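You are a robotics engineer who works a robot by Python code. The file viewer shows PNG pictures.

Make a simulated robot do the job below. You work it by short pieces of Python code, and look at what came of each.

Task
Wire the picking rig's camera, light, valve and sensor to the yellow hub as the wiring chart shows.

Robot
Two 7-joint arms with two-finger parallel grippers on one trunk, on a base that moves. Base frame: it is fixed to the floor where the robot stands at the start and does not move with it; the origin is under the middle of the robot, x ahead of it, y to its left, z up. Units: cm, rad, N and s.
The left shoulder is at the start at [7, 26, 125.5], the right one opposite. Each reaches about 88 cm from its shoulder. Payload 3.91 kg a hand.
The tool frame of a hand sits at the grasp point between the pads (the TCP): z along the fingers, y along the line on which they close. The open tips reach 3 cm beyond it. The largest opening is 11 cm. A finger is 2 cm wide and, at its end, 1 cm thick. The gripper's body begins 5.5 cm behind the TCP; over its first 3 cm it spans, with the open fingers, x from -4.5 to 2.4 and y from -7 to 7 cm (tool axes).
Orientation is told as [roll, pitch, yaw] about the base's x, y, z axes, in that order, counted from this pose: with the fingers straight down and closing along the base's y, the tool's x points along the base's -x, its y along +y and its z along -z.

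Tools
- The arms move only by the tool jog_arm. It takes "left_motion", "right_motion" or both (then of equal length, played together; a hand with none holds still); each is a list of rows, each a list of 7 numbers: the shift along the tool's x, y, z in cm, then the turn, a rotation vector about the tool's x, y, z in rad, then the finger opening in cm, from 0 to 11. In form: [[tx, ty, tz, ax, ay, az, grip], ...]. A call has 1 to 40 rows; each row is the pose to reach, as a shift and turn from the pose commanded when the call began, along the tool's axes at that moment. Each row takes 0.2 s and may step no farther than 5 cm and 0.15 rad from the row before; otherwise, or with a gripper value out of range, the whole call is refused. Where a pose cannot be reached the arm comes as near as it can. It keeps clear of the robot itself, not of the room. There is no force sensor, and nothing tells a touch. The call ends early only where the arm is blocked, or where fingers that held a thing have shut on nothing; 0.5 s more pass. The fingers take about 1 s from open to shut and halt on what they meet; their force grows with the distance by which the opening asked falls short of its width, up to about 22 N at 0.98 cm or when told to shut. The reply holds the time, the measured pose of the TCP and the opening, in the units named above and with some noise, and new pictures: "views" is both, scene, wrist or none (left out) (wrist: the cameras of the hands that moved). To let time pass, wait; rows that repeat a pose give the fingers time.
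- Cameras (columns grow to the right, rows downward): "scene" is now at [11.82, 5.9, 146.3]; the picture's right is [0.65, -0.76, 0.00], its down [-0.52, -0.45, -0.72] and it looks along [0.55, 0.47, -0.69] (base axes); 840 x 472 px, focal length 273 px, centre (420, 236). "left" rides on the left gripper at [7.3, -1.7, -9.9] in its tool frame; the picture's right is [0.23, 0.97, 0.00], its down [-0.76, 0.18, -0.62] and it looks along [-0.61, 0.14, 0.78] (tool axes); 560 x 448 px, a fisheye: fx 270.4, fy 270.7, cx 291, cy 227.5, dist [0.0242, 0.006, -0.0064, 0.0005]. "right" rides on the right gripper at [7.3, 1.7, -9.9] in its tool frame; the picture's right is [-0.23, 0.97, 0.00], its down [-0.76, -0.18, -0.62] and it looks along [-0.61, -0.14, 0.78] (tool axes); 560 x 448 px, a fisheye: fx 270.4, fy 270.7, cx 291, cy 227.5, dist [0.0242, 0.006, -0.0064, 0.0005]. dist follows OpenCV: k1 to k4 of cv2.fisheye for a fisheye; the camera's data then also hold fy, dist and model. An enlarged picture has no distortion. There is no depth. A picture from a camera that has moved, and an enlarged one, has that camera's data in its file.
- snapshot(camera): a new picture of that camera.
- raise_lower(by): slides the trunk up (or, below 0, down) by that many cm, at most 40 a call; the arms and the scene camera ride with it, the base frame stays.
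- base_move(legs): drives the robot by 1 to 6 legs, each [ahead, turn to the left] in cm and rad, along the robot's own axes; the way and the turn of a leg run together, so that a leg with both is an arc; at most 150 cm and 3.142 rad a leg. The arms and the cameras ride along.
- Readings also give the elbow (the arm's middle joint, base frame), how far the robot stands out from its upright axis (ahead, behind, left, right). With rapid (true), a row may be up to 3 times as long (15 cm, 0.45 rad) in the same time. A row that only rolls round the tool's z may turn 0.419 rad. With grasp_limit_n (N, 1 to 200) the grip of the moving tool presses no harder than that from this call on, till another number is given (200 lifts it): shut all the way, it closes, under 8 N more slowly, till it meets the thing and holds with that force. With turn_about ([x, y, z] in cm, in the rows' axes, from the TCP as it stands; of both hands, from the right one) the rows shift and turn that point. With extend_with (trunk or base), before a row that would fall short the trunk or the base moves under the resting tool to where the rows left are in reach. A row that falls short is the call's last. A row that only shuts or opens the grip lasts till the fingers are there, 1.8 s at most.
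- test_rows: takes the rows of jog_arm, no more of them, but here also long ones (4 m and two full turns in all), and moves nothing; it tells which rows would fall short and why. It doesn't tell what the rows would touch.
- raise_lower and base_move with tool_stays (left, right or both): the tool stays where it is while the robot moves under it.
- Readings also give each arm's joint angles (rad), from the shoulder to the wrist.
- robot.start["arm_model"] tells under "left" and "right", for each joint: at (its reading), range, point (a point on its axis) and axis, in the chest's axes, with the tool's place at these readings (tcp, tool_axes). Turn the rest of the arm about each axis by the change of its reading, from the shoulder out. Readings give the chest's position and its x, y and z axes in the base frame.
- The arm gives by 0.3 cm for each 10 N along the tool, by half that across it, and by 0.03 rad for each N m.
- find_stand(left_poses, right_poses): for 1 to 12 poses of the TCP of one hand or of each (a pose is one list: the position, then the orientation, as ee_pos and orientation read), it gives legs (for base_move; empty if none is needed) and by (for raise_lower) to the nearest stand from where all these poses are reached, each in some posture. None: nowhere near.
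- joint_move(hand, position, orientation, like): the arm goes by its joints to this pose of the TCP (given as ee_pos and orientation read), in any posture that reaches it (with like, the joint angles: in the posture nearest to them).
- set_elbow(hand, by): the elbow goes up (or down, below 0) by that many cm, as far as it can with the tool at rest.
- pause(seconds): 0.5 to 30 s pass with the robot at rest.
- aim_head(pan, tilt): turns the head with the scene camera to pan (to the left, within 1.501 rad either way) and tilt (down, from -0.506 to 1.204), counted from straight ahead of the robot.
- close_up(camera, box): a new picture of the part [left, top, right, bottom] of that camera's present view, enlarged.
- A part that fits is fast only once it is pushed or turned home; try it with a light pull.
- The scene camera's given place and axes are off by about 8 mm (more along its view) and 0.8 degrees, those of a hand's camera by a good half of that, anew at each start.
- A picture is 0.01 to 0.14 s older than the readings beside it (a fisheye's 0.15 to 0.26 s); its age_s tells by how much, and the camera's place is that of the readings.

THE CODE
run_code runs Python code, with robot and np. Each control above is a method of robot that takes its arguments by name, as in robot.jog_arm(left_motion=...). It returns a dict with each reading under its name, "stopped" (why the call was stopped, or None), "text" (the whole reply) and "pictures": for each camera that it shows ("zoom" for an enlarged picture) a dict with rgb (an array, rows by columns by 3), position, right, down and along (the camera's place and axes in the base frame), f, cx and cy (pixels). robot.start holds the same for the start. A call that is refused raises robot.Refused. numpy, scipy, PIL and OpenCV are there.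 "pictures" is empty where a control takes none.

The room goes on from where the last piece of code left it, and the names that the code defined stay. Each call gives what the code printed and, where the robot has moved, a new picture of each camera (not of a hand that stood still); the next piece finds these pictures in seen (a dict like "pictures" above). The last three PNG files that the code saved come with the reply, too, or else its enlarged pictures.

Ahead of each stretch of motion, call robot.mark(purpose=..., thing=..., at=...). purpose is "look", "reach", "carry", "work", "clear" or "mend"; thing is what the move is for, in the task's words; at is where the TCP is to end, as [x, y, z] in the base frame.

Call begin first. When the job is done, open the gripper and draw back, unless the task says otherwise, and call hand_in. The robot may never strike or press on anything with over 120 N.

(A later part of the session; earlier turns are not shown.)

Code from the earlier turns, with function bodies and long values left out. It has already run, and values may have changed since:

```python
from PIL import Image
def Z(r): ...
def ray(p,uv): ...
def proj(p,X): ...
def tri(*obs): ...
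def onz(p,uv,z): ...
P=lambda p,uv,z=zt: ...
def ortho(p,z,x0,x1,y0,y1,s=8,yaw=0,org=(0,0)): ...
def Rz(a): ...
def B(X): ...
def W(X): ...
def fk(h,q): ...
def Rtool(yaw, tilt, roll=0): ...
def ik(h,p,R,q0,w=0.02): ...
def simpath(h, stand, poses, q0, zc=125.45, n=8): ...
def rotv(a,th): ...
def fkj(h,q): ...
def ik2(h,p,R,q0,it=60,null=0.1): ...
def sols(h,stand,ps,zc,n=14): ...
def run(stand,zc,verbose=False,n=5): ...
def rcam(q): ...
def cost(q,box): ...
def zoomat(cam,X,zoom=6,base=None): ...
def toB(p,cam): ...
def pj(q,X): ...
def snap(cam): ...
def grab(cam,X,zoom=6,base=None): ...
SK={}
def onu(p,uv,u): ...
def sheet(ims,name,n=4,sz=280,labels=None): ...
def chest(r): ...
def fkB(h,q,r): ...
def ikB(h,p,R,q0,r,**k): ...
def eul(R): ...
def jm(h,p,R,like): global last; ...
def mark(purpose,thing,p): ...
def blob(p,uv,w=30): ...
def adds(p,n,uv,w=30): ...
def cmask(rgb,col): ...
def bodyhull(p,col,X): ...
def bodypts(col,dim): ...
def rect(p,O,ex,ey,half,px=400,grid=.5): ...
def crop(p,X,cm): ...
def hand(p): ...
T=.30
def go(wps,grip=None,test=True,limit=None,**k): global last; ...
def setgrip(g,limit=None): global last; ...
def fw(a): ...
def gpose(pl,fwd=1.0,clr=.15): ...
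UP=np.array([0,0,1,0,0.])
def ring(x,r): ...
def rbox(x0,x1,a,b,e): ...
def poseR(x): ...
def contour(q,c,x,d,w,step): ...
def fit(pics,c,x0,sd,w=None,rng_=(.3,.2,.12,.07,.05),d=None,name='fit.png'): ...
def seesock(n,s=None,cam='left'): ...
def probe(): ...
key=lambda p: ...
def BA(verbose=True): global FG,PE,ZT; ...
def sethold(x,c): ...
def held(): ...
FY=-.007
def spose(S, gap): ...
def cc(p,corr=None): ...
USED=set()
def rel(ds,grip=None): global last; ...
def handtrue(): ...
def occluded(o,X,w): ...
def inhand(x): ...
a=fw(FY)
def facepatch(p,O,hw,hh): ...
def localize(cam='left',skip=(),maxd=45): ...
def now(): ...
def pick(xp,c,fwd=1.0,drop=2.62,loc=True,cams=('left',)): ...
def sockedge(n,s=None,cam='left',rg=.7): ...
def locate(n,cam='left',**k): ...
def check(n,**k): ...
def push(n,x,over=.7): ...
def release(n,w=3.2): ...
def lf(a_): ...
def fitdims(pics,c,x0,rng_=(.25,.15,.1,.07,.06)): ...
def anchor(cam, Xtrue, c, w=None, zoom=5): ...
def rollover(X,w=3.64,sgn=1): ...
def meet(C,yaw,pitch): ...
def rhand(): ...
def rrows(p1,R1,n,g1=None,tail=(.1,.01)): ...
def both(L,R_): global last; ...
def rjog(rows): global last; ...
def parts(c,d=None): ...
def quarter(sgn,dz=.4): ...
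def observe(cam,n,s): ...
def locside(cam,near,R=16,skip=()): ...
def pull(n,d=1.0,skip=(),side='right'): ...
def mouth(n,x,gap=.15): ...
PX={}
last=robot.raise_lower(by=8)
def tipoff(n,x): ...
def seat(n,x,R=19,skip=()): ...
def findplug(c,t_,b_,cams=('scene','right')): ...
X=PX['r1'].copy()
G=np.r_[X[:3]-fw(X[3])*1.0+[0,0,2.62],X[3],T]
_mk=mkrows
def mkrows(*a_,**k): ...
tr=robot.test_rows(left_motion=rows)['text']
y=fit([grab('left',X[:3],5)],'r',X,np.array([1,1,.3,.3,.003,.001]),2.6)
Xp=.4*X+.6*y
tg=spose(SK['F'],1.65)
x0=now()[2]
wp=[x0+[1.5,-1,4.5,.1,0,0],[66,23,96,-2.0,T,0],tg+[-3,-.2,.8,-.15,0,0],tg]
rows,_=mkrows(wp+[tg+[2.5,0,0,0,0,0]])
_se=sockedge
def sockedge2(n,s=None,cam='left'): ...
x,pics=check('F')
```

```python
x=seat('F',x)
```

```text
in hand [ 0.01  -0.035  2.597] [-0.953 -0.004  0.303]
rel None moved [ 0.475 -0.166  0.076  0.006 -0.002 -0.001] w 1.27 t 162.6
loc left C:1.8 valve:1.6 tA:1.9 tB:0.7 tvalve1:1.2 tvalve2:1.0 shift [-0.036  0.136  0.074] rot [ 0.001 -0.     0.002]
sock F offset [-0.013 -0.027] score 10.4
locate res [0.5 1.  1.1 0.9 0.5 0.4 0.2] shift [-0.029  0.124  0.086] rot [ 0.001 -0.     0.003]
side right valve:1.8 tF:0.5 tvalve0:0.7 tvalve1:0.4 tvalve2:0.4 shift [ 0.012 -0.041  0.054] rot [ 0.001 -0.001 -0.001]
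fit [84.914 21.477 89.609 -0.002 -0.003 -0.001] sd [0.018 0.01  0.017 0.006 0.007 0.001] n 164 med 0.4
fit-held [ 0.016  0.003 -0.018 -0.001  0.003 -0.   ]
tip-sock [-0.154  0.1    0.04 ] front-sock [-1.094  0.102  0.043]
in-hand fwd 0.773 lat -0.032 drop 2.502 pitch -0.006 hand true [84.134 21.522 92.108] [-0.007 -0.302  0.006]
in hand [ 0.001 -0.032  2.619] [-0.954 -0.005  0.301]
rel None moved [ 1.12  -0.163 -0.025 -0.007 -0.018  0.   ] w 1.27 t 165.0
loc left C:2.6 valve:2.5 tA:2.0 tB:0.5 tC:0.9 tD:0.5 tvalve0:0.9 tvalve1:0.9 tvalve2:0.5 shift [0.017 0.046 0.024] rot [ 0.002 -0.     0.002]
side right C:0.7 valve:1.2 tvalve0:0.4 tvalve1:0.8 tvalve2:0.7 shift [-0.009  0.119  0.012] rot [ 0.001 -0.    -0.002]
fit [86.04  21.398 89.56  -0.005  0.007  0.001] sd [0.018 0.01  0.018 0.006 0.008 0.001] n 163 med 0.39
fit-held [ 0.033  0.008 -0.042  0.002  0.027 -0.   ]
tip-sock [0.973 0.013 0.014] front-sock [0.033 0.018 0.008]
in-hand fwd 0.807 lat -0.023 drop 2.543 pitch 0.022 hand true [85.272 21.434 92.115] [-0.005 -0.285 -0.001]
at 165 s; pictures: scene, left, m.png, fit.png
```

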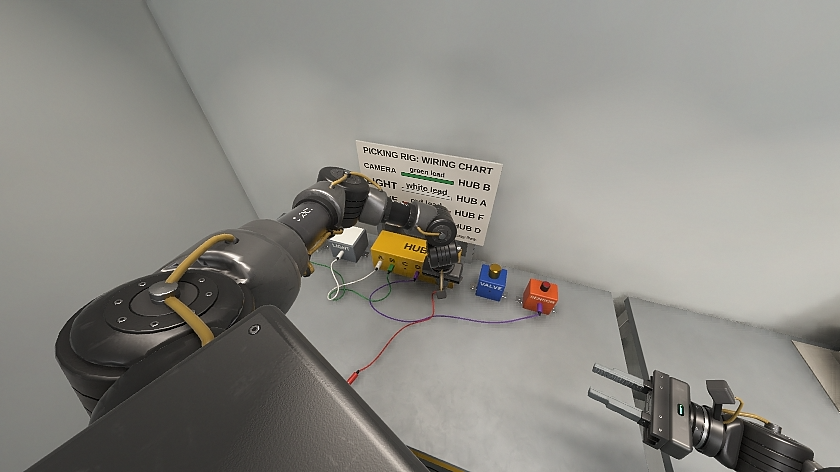

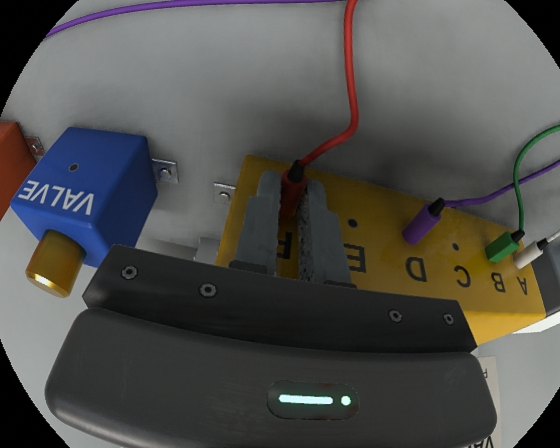

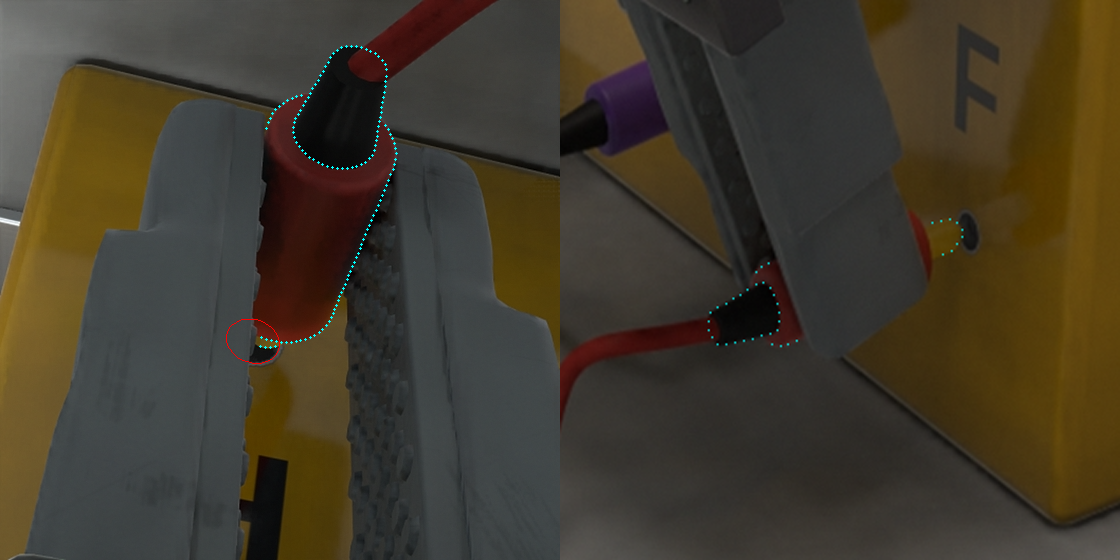

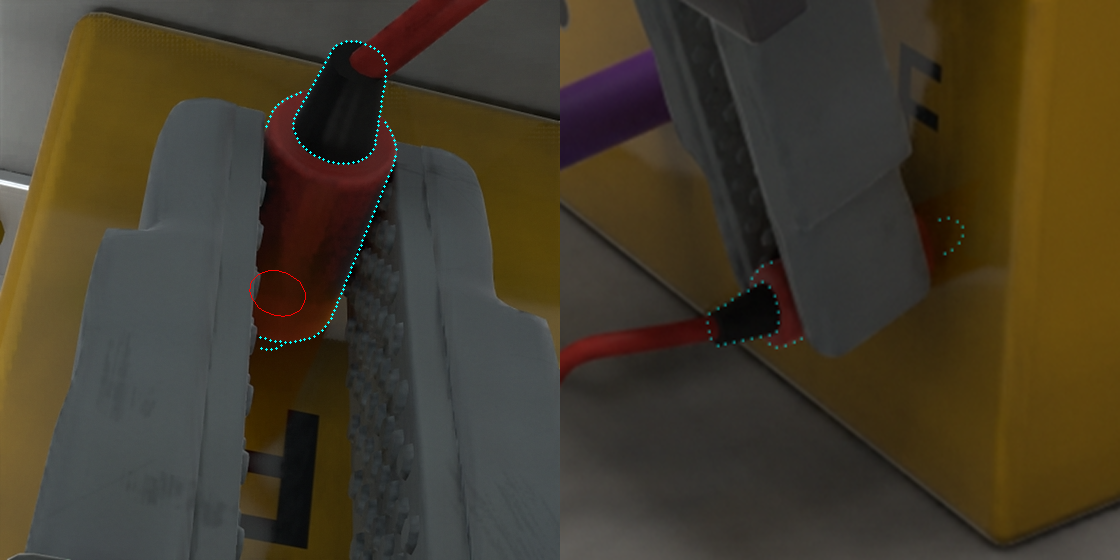

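```python
sethold(x,'r');x,pics=pull('F',1.05)
locside('scene','F',R=25)
X=fit([grab(k,PX['r2'][:3]) for k in('scene','right')],'r',PX['r2'],np.array([1,1,.03,.3,.005,1e-3]),None,rng_=(.7,.5,.3,.2,.12),name='f0.png');X[2]=85.78;X[3]-=2*np.pi
```

```text
in hand [-0.02  -0.023  2.668] [-0.962 -0.003  0.274]
rel None moved [-0.098 -0.199 -0.161  0.005  0.024 -0.003] w 1.27 t 166.2
loc left C:2.1 valve:2.2 tA:1.6 tB:0.6 tC:0.8 tD:0.6 tvalve0:0.9 tvalve1:0.7 tvalve2:0.7 shift [0.055 0.148 0.105] rot [ 0.002 -0.     0.001]
side right valve:1.1 tvalve0:0.7 tvalve1:0.6 shift [-0.021  0.039  0.06 ] rot [ 0.001 -0.001  0.001]
fit [86.03  21.377 89.552  0.     0.019  0.   ] sd [0.018 0.01  0.018 0.006 0.008 0.001] n 166 med 0.44
fit-held [-0.03   0.001  0.021 -0.    -0.012 -0.   ]
tip-sock [0.962 0.005 0.037] front-sock [0.022 0.005 0.018]
in-hand fwd 0.778 lat -0.022 drop 2.522 pitch 0.010 hand true [85.229 21.41  92.067] [-0.006 -0.309  0.005]
side scene C:0.4 valve:0.4 tA:0.1 tB:0.2 tC:0.1 tvalve0:0.2 tvalve1:0.1 tvalve2:0.1 shift [ 0.025  0.007 -0.029] rot [-0.001  0.     0.001]
fit [52.083 36.497 85.781  2.831 -0.003 -0.   ] sd [0.016 0.02  0.016 0.012 0.005 0.001] n 199 med 0.55
at 166 s; pictures: scene, right, fit.png, f0.png
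```

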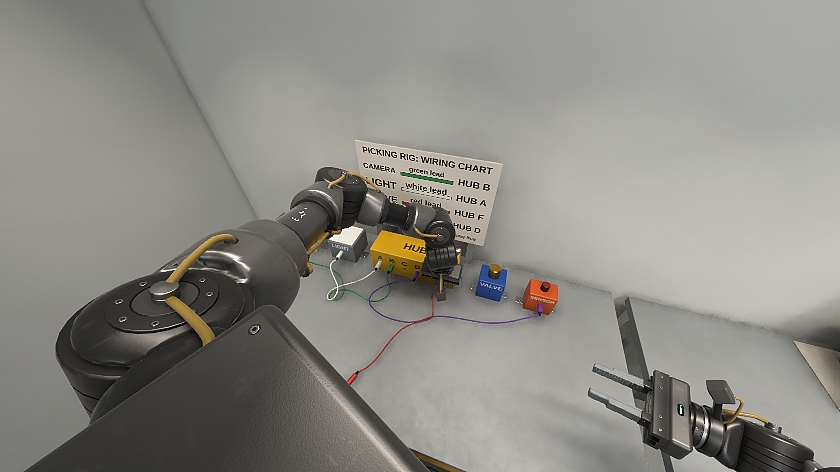

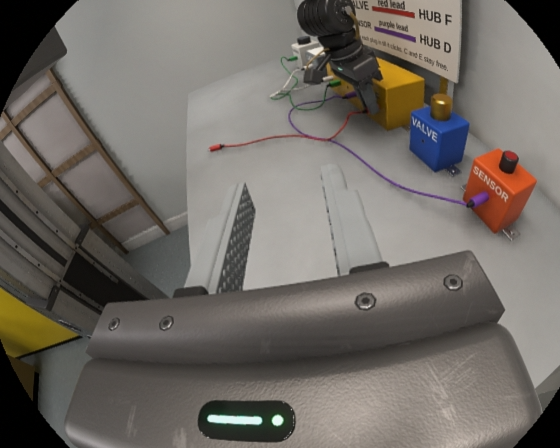

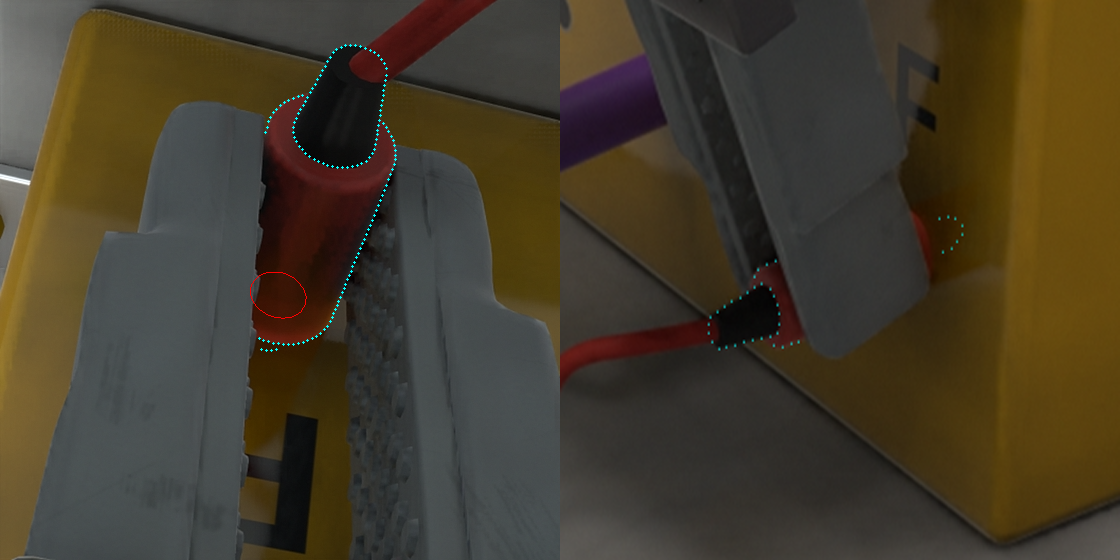

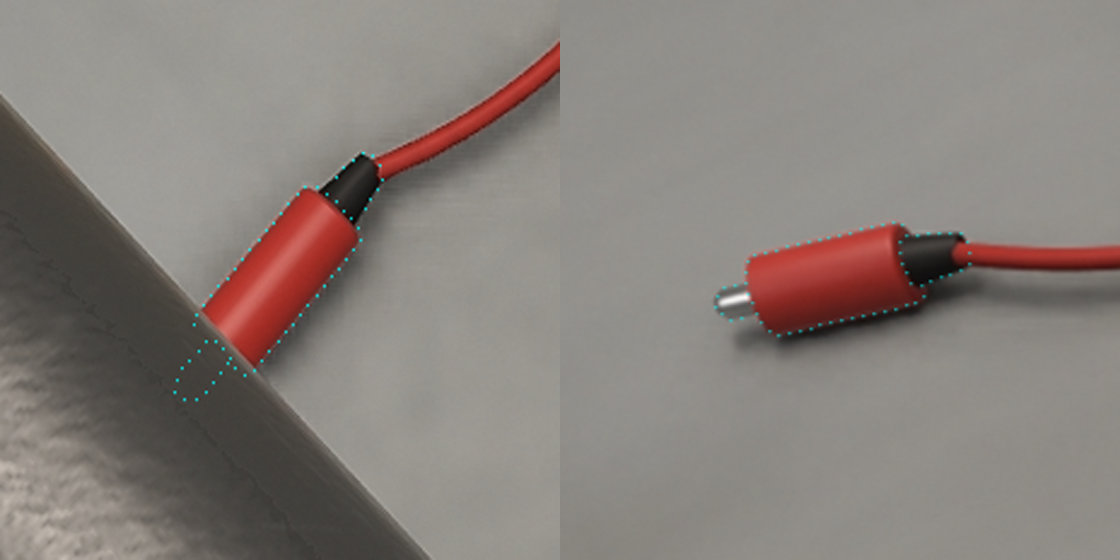

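```python
x0=release('hub F',3.2)
G=np.r_[X[:3]-fw(X[3])*1.1+[0,0,2.62],X[3],T]
mark('reach','red lead, second plug',G[:3])
go([x0+[-.7,0,3.2,0,0,0],np.r_[69,28,96,-1.7,T],G+[2.2,-.8,3.2,.3,0],G+2.3*UP])
anchor('left',X,'r',3.2)
y=fit([grab('left',X[:3],5)],'r',X,np.array([1,1,.3,.3,.003,.001]),3.2);inhand(y)
```

```text
grip 3.15 None [84.951 21.256 92.014  0.005  0.301 -0.01 ]
31 rows; stop: None at [53.217 36.081 90.662  2.83   0.3   -0.006] err [ 0.086 -0.08  -0.038 -0.002  0.    -0.006] w 3.15 q [ 1.16  0.95 -2.14  2.17 -1.02 -0.4  -0.38] el [ 68.  52. 129.] t 173.3
fit [52.406 36.31  85.808 -3.465 -0.002  0.   ] sd [0.051 0.01  0.057 0.004 0.003 0.003] n 139 med 0.38
left shift [-0.151  0.16   0.161] depth diff 0.2570512507270778
fit [52.268 36.464 85.988 -3.465 -0.003 -0.   ] sd [0.051 0.01  0.057 0.005 0.003 0.001] n 140 med 0.38
in-hand fwd 0.827 lat 0.060 drop 4.834 pitch -0.003 hand true [53.066 36.241 90.823] [-0.006 -0.3    2.83 ]
at 173 s; pictures: scene, left, fit.png
```

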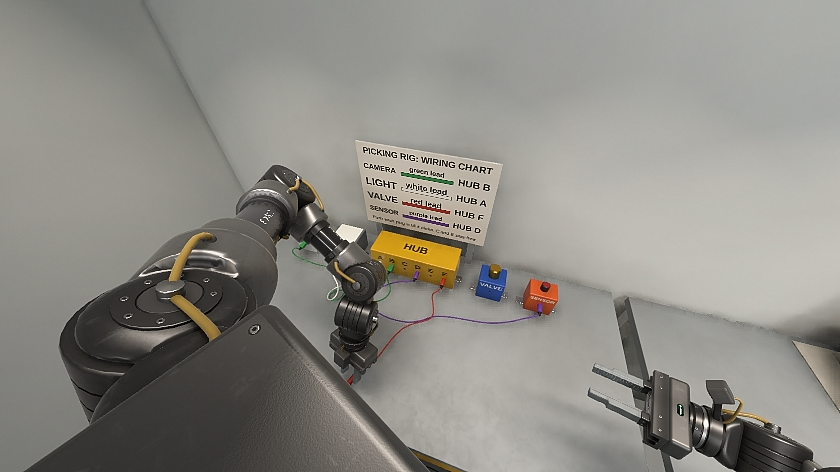

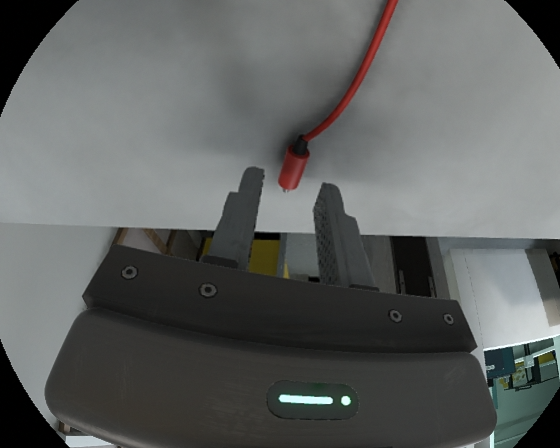

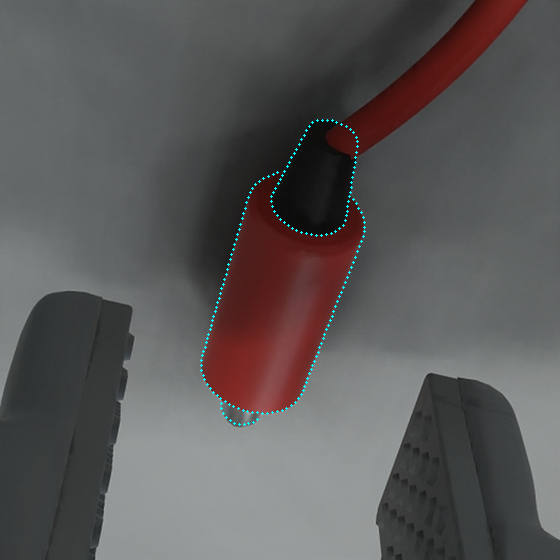

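```python
x=pick(y.copy(),'r',fwd=1.1,drop=2.62,loc=False)
assert 1.1<last['left_gripper_width']<1.45
tg=spose(SK['valve'],1.65);x0=now()[2];x0[3]-=2*np.pi
wp=[x0+[2,-1.3,4.5,.1,0,0],[66,19,96,-2.0,T,0],tg+[-3,.3,.8,-.15,0,0],tg]
rows,_=mkrows(wp+[tg+[2.5,0,0,0,0,0]]);tr=robot.test_rows(left_motion=rows)['text'];print(len(rows),tr);assert 'every row' in tr
mark('carry','red lead, second plug to the valve',spose(SK['valve'],0)[:3])
go(wp)
localize(skip=('valve',));locside('right','valve',R=19,skip=('valve',));x,pics=check('valve');sockedge('valve')
```

```text
5 rows; stop: None at [53.421 36.326 88.466  2.817  0.297  0.002] err [ 0.109  0.212 -0.143 -0.001 -0.003  0.002] w 3.15 q [ 1.13  0.93 -2.16  2.1  -0.96 -0.4  -0.45] el [ 68.  52. 127.] t 174.8
grip 1.23 None [53.428 36.322 88.438  2.817  0.297  0.002]
fit [52.473 36.626 85.91  -3.547 -0.062 -0.   ] sd [0.095 0.023 0.082 0.011 0.017 0.001] n 53 med 1.45
in-hand fwd 1.009 lat 0.010 drop 2.525 pitch -0.058 hand true [53.428 36.322 88.438] [ 0.002 -0.297  2.817]
in hand [-0.218  0.01   2.71 ] [-0.933 -0.082  0.351]
32 every row is in reach
31 rows; stop: None at [83.115  6.348 91.998  0.073  0.357 -0.003] err [-0.008 -0.175  0.004 -0.004 -0.002  0.   ] w 1.27 q [ 1.14  0.3  -1.57  1.22 -1.19 -0.68  2.85] el [ 71.  28. 124.] t 182.2
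loc left C:1.1 E:0.9 tC:2.6 tD:2.0 tsensor1:0.1 tsensor2:0.5 shift [ 0.064  0.121 -0.012] rot [ 0.001 -0.     0.001]
side right tsensor0:0.1 tsensor1:0.2 tsensor2:0.3 shift [-0.026  0.033 -0.017] rot [0. 0. 0.]
fit [84.399  6.539 89.339  0.052  0.076  0.001] sd [0.022 0.012 0.022 0.007 0.009 0.001] n 148 med 0.38
fit-held [ 0.072 -0.04  -0.19   0.061  0.078 -0.   ]
tip-sock [-0.598  0.068 -0.017] front-sock [-1.534  0.02  -0.089]
in-hand fwd 1.067 lat -0.035 drop 2.719 pitch 0.018 hand true [83.177  6.49  91.991] [-0.002 -0.358  0.074]
sock valve offset [-0.011  0.012] score 14.0
at 182 s; pictures: scene, left, fit.png
```

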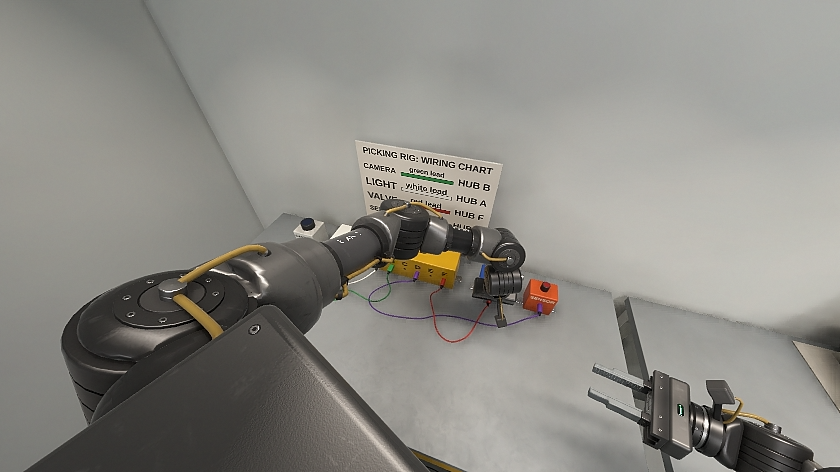

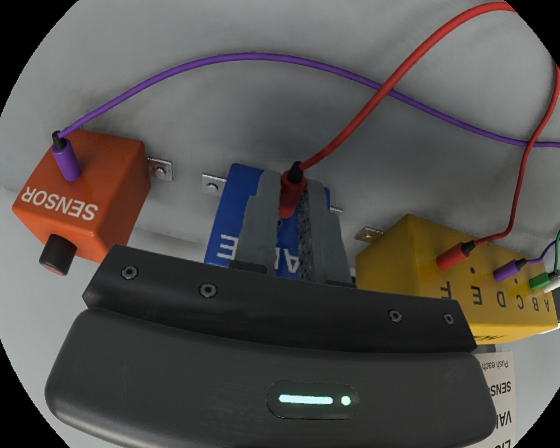

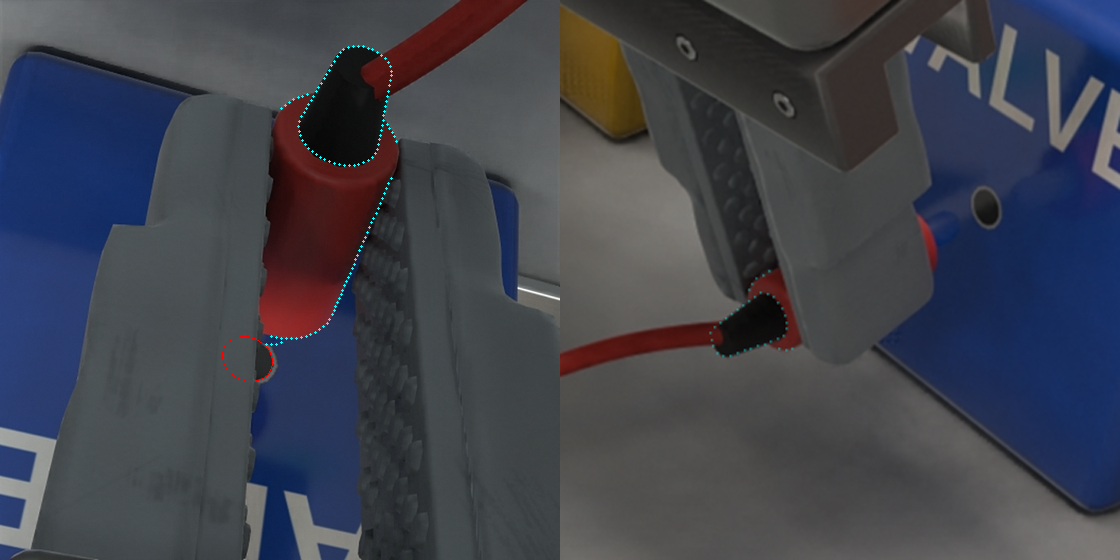

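```python
xh=now()[2];x[3]=xh[3]-.005;x[4]=xh[4]-T+.005;sethold(x,'r')
locate('valve');x,pics=check('valve',sd=np.array([.3,.3,.3,.008,.03,1e-3]))
sethold(x,'r');go([spose(SK['valve'],1.17)],vmax=.8,wmax=.06,tail=(.1,))
sockedge.__defaults__=(None,'left',.35)
locate('valve');locside('right','valve',R=19,skip=('valve',));x,pics=check('valve')
```

```text
in hand [-0.216 -0.035  2.913] [-0.957 -0.004  0.291]
loc left C:1.1 E:0.9 tC:2.6 tD:2.0 tsensor1:0.1 tsensor2:0.5 shift [ 0.064  0.121 -0.012] rot [ 0.001 -0.     0.001]
sock valve offset [-0.012  0.012] score 14.4
locate res [0.2 0.5 0.4 0.9 0.8 0.4 0.4] shift [ 0.06   0.101 -0.015] rot [ 0.001 -0.     0.002]
fit [84.388  6.538 89.33   0.062  0.067  0.001] sd [0.022 0.011 0.022 0.005 0.009 0.001] n 150 med 0.35
fit-held [-0.005  0.011 -0.005 -0.007  0.005  0.   ]
tip-sock [-0.609  0.092 -0.047] front-sock [-1.545  0.034 -0.11 ]
in-hand fwd 1.062 lat -0.023 drop 2.723 pitch 0.010 hand true [83.172  6.476 91.987] [-0.001 -0.358  0.074]
in hand [-0.21  -0.023  2.916] [-0.958 -0.011  0.286]
5 rows; stop: None at [83.597  6.498 92.315  0.011  0.294 -0.01 ] err [-0.124 -0.136  0.047  0.006  0.004 -0.008] w 1.27 q [ 1.15  0.32 -1.56  1.2  -1.18 -0.59  2.74] el [ 71.  29. 125.] t 183.2
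loc left C:13.8 E:1.2 tsensor0:0.4 tsensor1:0.3 tsensor2:1.2 shift [ 0.179  0.063 -0.135] rot [0.001 0.001 0.005]
sock valve offset [0.077 0.023] score 14.4
locate res [0.3 2.8 1.3 0.8 0.2 1. ] shift [ 0.132  0.2   -0.136] rot [-0.002  0.     0.002]
side right tvalve2:0.8 tsensor0:0.4 tsensor1:0.1 tsensor2:0.5 shift [-0.045 -0.029  0.022] rot [ 0.001  0.    -0.   ]
fit [84.703  6.653 89.506 -0.006  0.01  -0.009] sd [0.021 0.011 0.021 0.007 0.009 0.001] n 157 med 0.52
fit-held [-0.067 -0.015  0.06  -0.006  0.006  0.   ]
tip-sock [-0.284  0.047 -0.006] front-sock [-1.224  0.053 -0.015]
in-hand fwd 0.994 lat -0.039 drop 2.663 pitch 0.016 hand true [83.725  6.711 92.175] [-0.011 -0.294  0.014]
at 183 s; pictures: scene, left, fit.png
```

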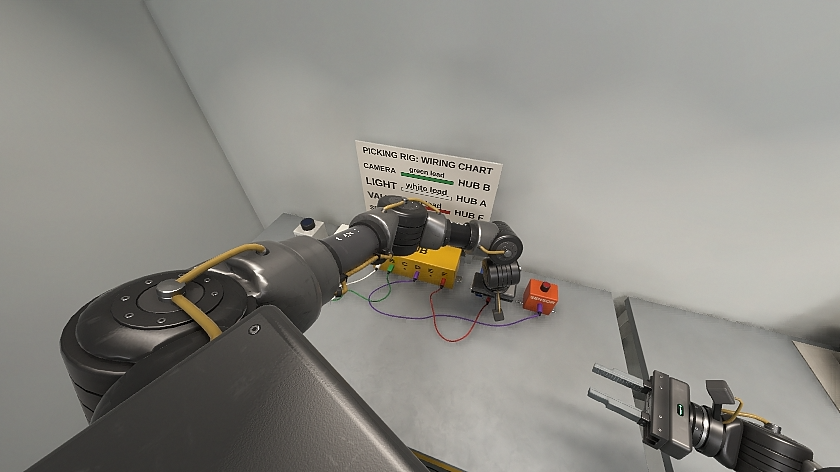

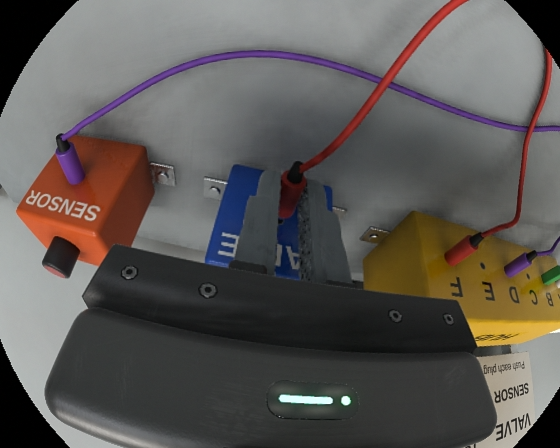

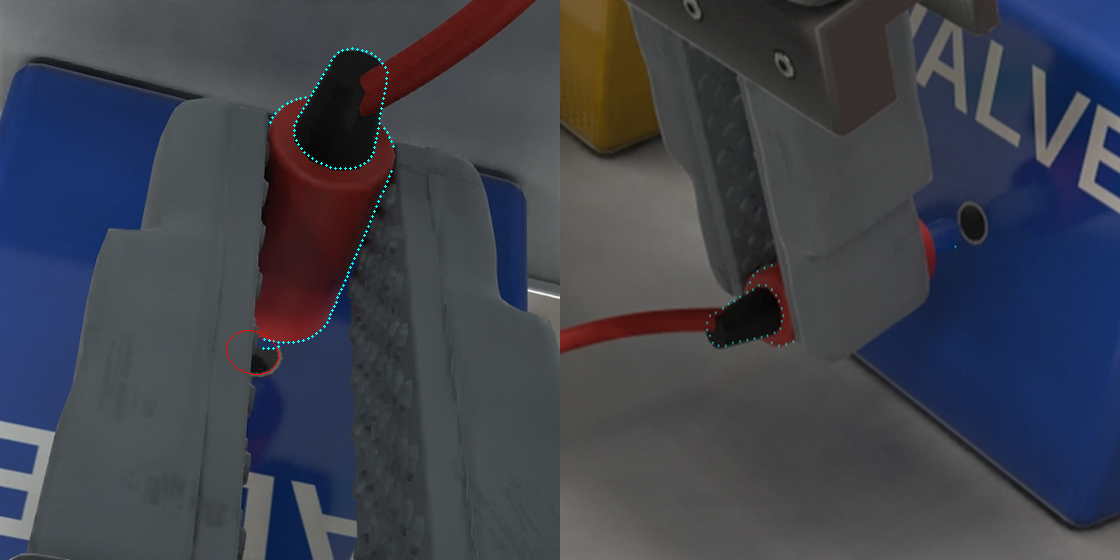

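```python
sethold(x,'r');push('valve',x,.75);USED.add('valve')
localize(skip=('C',));locside('right','valve',R=19);x,pics=check('valve')
```

```text
in hand [-0.163 -0.039  2.838] [-0.96  -0.017  0.281]
rel None moved [ 1.21  -0.18  -0.061 -0.009 -0.02   0.013] w 1.27 t 185.3
loc left E:2.5 tD:1.6 tE:1.6 tF:0.8 tsensor0:0.4 tsensor1:0.3 tsensor2:0.4 shift [-0.017  0.068  0.2  ] rot [-0.    -0.001  0.002]
side right tsensor0:0.2 tsensor1:0.0 tsensor2:0.4 shift [-0.02  -0.074 -0.061] rot [-0.001  0.001 -0.001]
fit [85.926  6.606 89.563 -0.001  0.006  0.004] sd [0.02  0.012 0.024 0.007 0.011 0.001] n 145 med 0.46
fit-held [ 0.082  0.022 -0.067  0.01   0.016 -0.   ]
tip-sock [0.938 0.013 0.043] front-sock [-0.001  0.014  0.037]
in-hand fwd 1.078 lat -0.017 drop 2.729 pitch 0.032 hand true [84.918  6.612 92.319] [ 0.002 -0.274  0.006]
at 185 s; pictures: scene, left, fit.png
```

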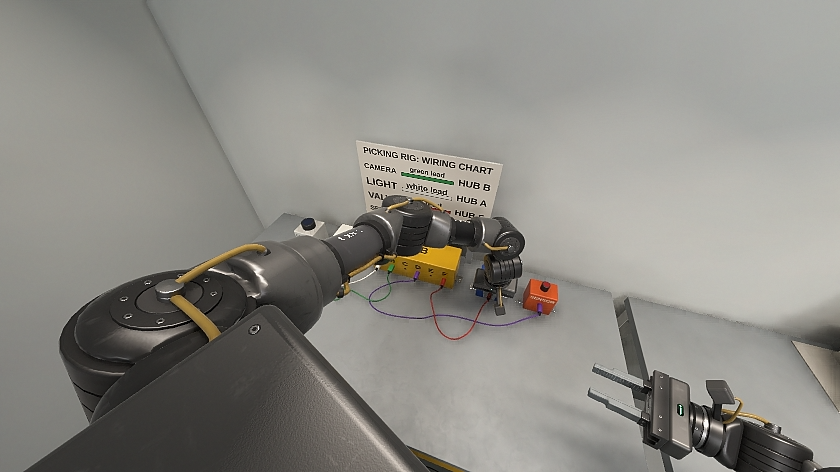

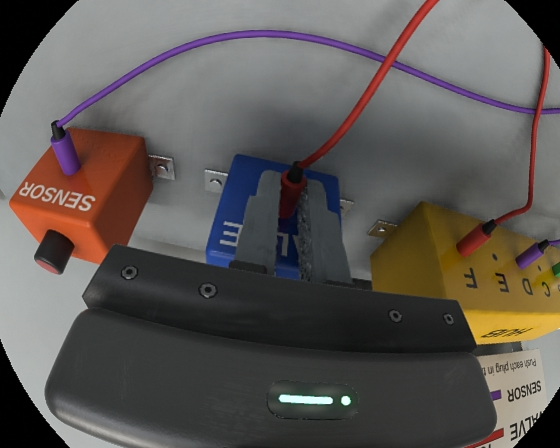

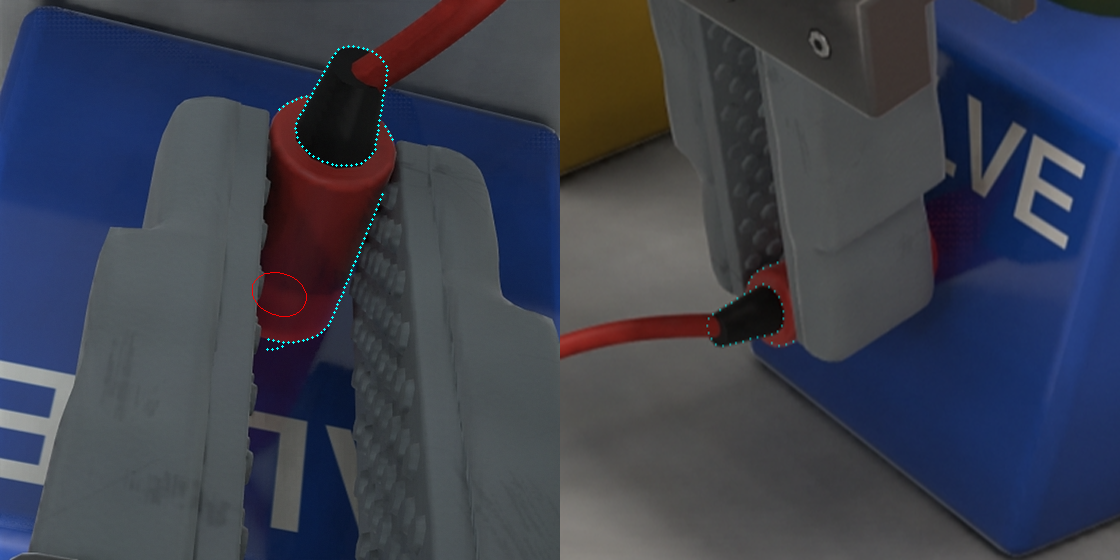

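```python
sethold(x,'r');x,pics=pull('valve',1.08)
assert tipoff('valve',x)[0]>.82
x0=release('the valve',3.4)
mark('clear','draw back from the wired rig',[74,12,105])
go([x0+[-.9,0,3.4,0,0,0],[74,12,105,-.15,.35]],grip=8,gspan=(.4,1))
localize();locside('right','F',R=70)
tiles=[];lab=[]
for n,c_ in(('camera','G'),('light','w'),('A','w'),('B','G'),('D','p'),('F','r'),('valve','r'),('sensor','p')):
    Xs=SK[n]-a*1.4;pics=[g for g in(grab('right',Xs),grab('left',Xs) if abs(Xs[1]-12)<36 else grab('scene',Xs)) if g]
    y=fit(pics[:1],c_,[*Xs,FY],np.array([.5,.03,.1,.03,.05,1e-3]),None,rng_=(.4,.3,.2,.12),name=None)
    print(n,'gap',round(float((SK[n]-y[:3])@a-1.4),3));tiles.append(crop(pics[0],Xs+a*.7+[0,0,.7],3.6));lab.append(n)
sheet(tiles,'a.png',4,350,lab)
```

```text
in hand [-0.224 -0.017  2.925] [-0.964 -0.007  0.265]
rel None moved [-0.088 -0.024 -0.021  0.004  0.021 -0.002] w 1.27 t 186.4
loc left E:2.2 tD:1.2 tE:1.5 tF:0.7 tsensor0:0.2 tsensor1:0.0 tsensor2:0.4 shift [ 0.039  0.002 -0.038] rot [-0.    -0.     0.001]
side right tsensor0:0.2 tsensor1:0.2 shift [0.006 0.032 0.025] rot [ 0.001 -0.     0.   ]
fit [85.898  6.58  89.558  0.002  0.025  0.002] sd [0.02  0.011 0.022 0.007 0.01  0.001] n 152 med 0.44
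fit-held [-0.035 -0.011  0.03  -0.001 -0.001 -0.   ]
tip-sock [ 0.911 -0.007  0.083] front-sock [-0.029 -0.009  0.059]
in-hand fwd 1.043 lat -0.028 drop 2.699 pitch 0.031 hand true [84.869  6.597 92.262] [ 0.    -0.295  0.01 ]
grip 3.37 None [84.535  6.479 92.366  0.003  0.29  -0.002]
Traceback (most recent call last):
  File "code95", line 6, in <module>
    go([x0+[-.9,0,3.4,0,0,0],[74,12,105,-.15,.35]],grip=8,gspan=(.4,1))
    ~~^^^^^^^^^^^^^^^^^^^^^^^^^^^^^^^^^^^^^^^^^^^^^^^^^^^^^^^^^^^^^^^^^
  File "code24", line 31, in go
    if 'every row is in reach' not in tr['text']: raise RuntimeError(tr['text'])
                                                  ^^^^^^^^^^^^^^^^^^^^^^^^^^^^^^
RuntimeError: left hand would fall short: row 5, 6, 7, 8, 9, 10 (row 5: joint 5, 7 at its end (1 is at the shoulder); short by 3.0 cm and 0.035 rad; another posture of the arm reaches the last pose; with extend_with the robot looks for a place from which the rows are in reach)
at 187 s; pictures: scene, left, fit.png
```

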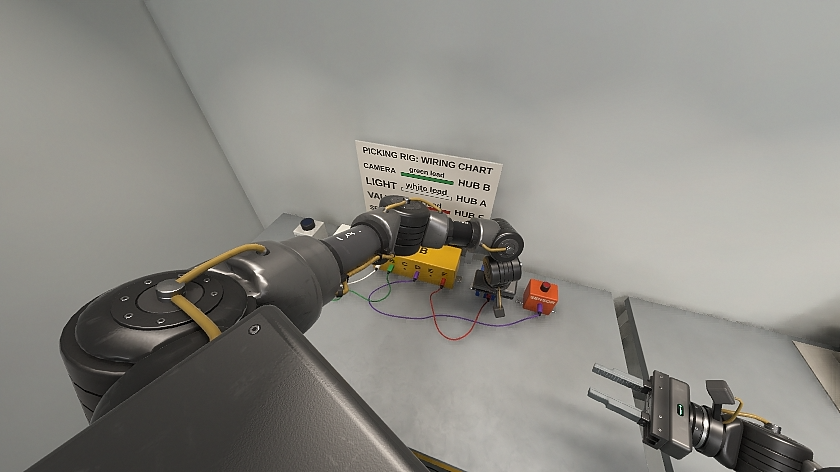

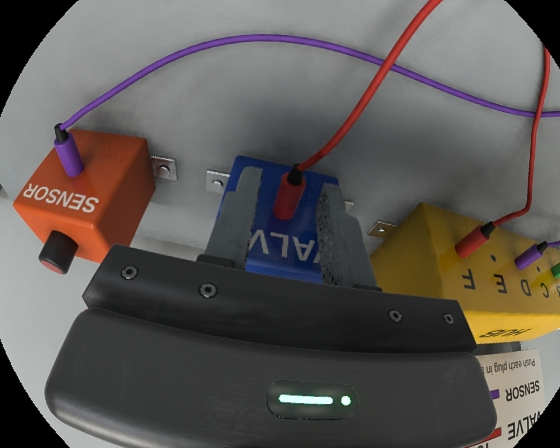

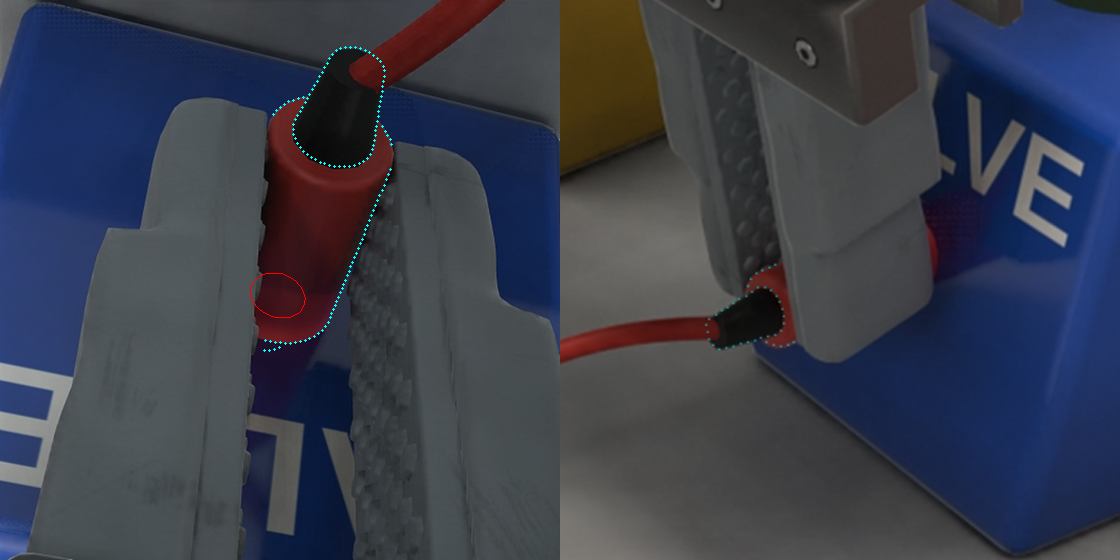

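```python
x0=now()[2];mark('clear','draw back from the wired rig',[74,10,105])
go([x0+[-.9,0,3.4,-.04,0,0],[74,10,105,-.9,.3]],grip=8,gspan=(.4,1))
locside('right','F',R=70)
tiles=[];lab=[]
for n,c_ in(('camera','G'),('light','w'),('A','w'),('B','G'),('D','p'),('F','r'),('valve','r'),('sensor','p')):
    Xs=SK[n]-a*1.4;g=grab('right',Xs)
    y=fit([g],c_,[*Xs,FY],np.array([.5,.03,.1,.03,.05,1e-3]),None,rng_=(.4,.3,.2,.12),name=None)
    print(n,'gap',round(float((SK[n]-y[:3])@a-1.4),3));tiles.append(crop(g,Xs+a*.7+[0,0,.7],3.6));lab.append(n)
sheet(tiles,'a.png',4,350,lab)
Image.fromarray(Z(robot.close_up(camera='right',box=[250,20,550,260]))['rgb']).resize((1000,1000),Image.BICUBIC).save('b.png')
```

```text
12 rows; stop: None at [ 73.867   9.855 104.854  -0.897   0.303   0.001] err [-0.133 -0.145 -0.146  0.003  0.003  0.001] w 8.01 q [ 1.44  0.6  -1.72  1.98 -1.2  -0.41  2.37] el [ 74.  39. 135.] t 190.0
side right C:1.9 E:1.0 tA:1.1 tB:0.5 tD:0.5 tE:0.9 tF:0.6 tvalve0:0.4 tvalve1:0.3 tvalve2:0.2 tsensor0:0.2 tsensor1:0.3 tsensor2:0.3 shift [-0.092  0.034 -0.04 ] rot [ 0.002  0.001 -0.001]
fit [86.444 73.642 89.522 -0.009  0.017 -0.   ] sd [0.041 0.03  0.03  0.029 0.024 0.001] n 52 med 0.58
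camera gap -0.059
fit [86.353 58.682 89.533 -0.009  0.015 -0.   ] sd [0.048 0.03  0.088 0.03  0.047 0.001] n 14 med 2.02
light gap -0.059
fit [86.17  43.921 89.561 -0.03  -0.056  0.   ] sd [0.03  0.03  0.023 0.026 0.018 0.001] n 59 med 0.79
A gap 0.03
fit [86.237 39.425 89.548  0.001 -0.006 -0.   ] sd [0.025 0.03  0.02  0.022 0.014 0.001] n 107 med 0.86
B gap -0.055
fit [86.079 30.395 89.512 -0.014  0.034 -0.   ] sd [0.025 0.03  0.019 0.022 0.015 0.001] n 118 med 0.14
D gap 0.009
fit [86.033 21.385 89.574 -0.005  0.015  0.   ] sd [0.025 0.029 0.021 0.017 0.012 0.001] n 139 med 0.53
F gap -0.021
fit [85.921  6.602 89.56  -0.007  0.02   0.   ] sd [0.03  0.029 0.028 0.012 0.012 0.001] n 153 med 0.11
valve gap 0.011
fit [85.76  -8.449 89.611 -0.012  0.019 -0.   ] sd [0.047 0.026 0.047 0.007 0.01  0.001] n 159 med 0.15
sensor gap 0.058
at 190 s; pictures: scene, left, a.png, b.png
```

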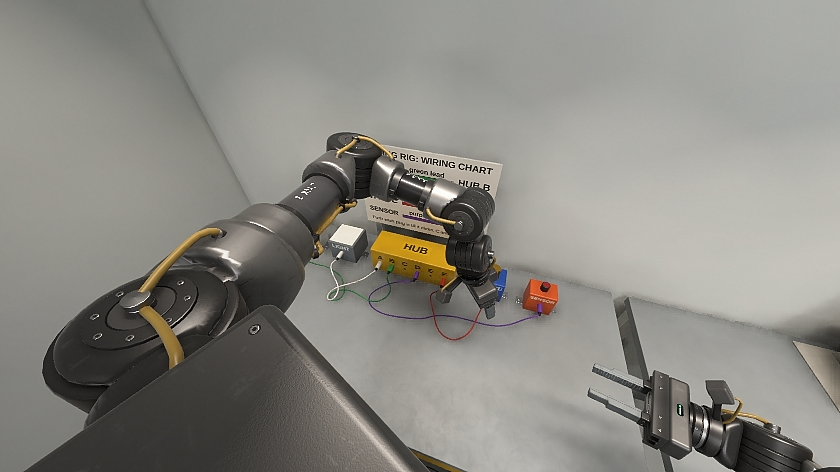

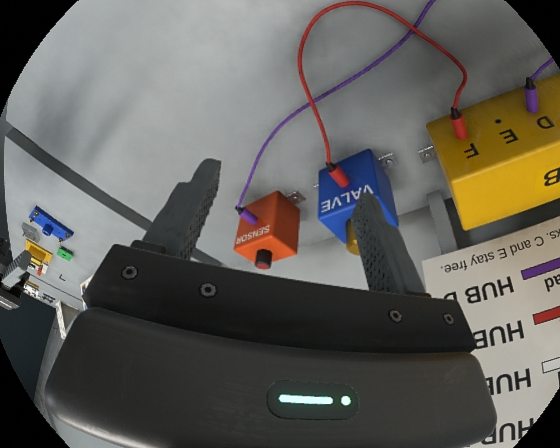

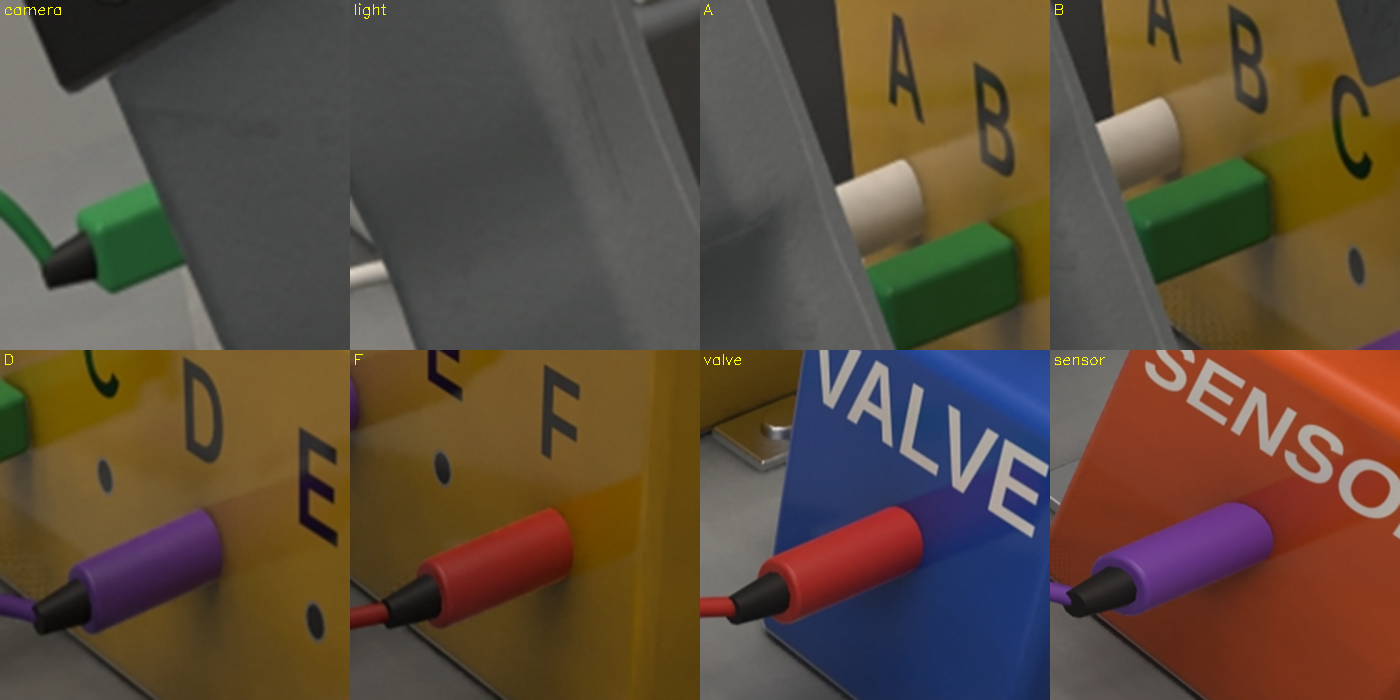

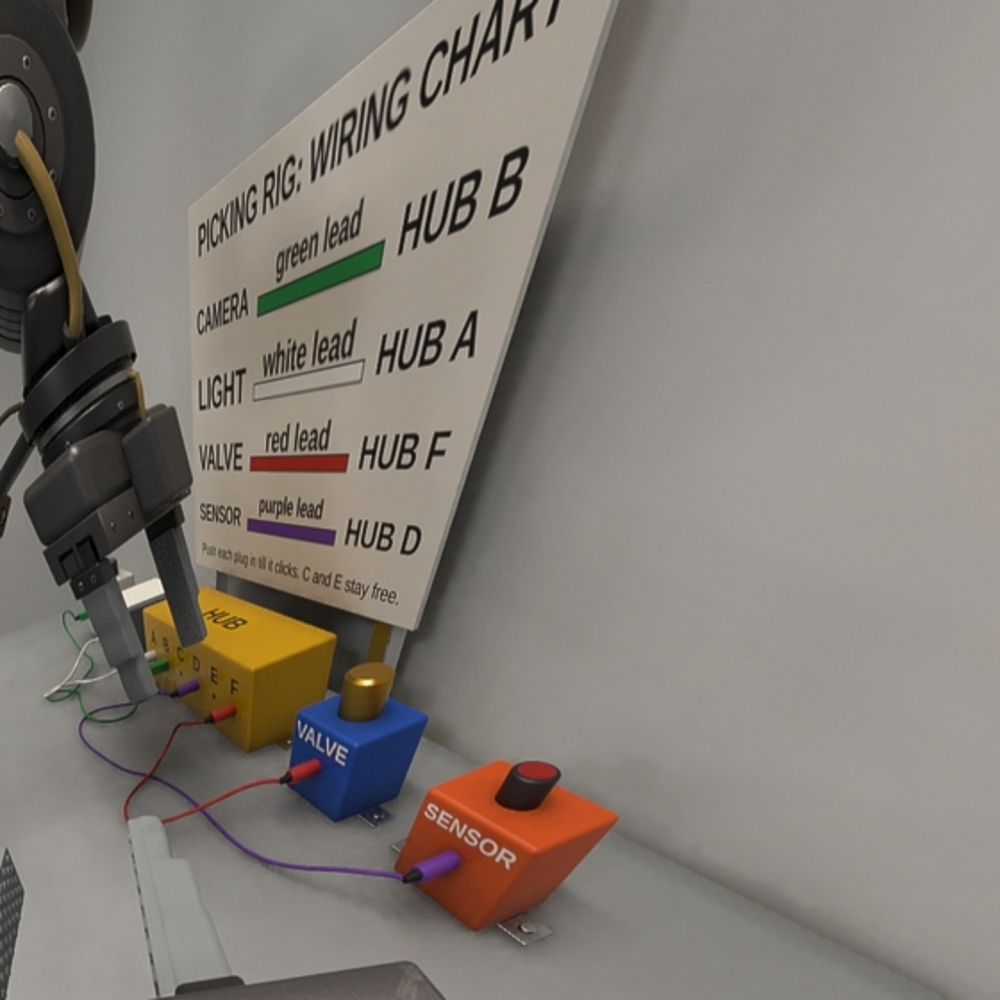

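```python
locside('scene','light',R=20);Xs=SK['light']-a*1.4;g=grab('scene',Xs)
y=fit([g],'w',[*Xs,FY],np.array([.5,.03,.03,.03,.03,1e-3]),None,rng_=(.4,.3,.2,.12));print('light gap',(SK['light']-y[:3])@a-1.4)
print(last['left_gripper_width'],last['right_gripper_width'])
```

```text
side scene tA:0.3 tB:0.2 tlight0:0.0 tlight1:0.1 tlight2:0.0 shift [-0.002 -0.002 -0.003] rot [-0.  0.  0.]
fit [86.298 58.668 89.515  0.01   0.005  0.   ] sd [0.051 0.023 0.027 0.02  0.024 0.001] n 64 med 0.27
light gap -0.0040004257482342265
8.01 3.99
at 190 s; pictures: fit.png
```

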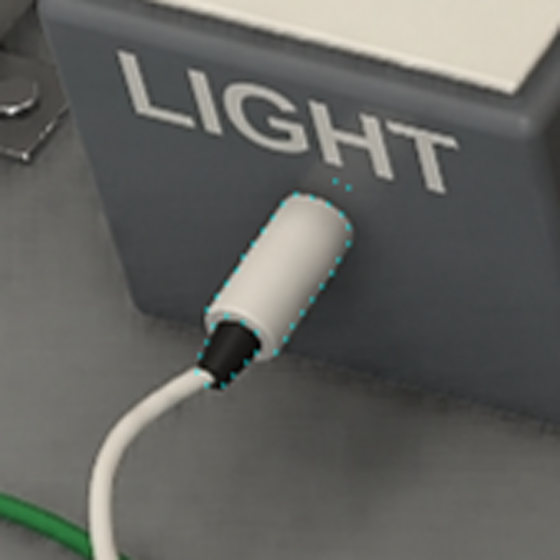

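Request:
hand_in()

```text
Handed in.
```

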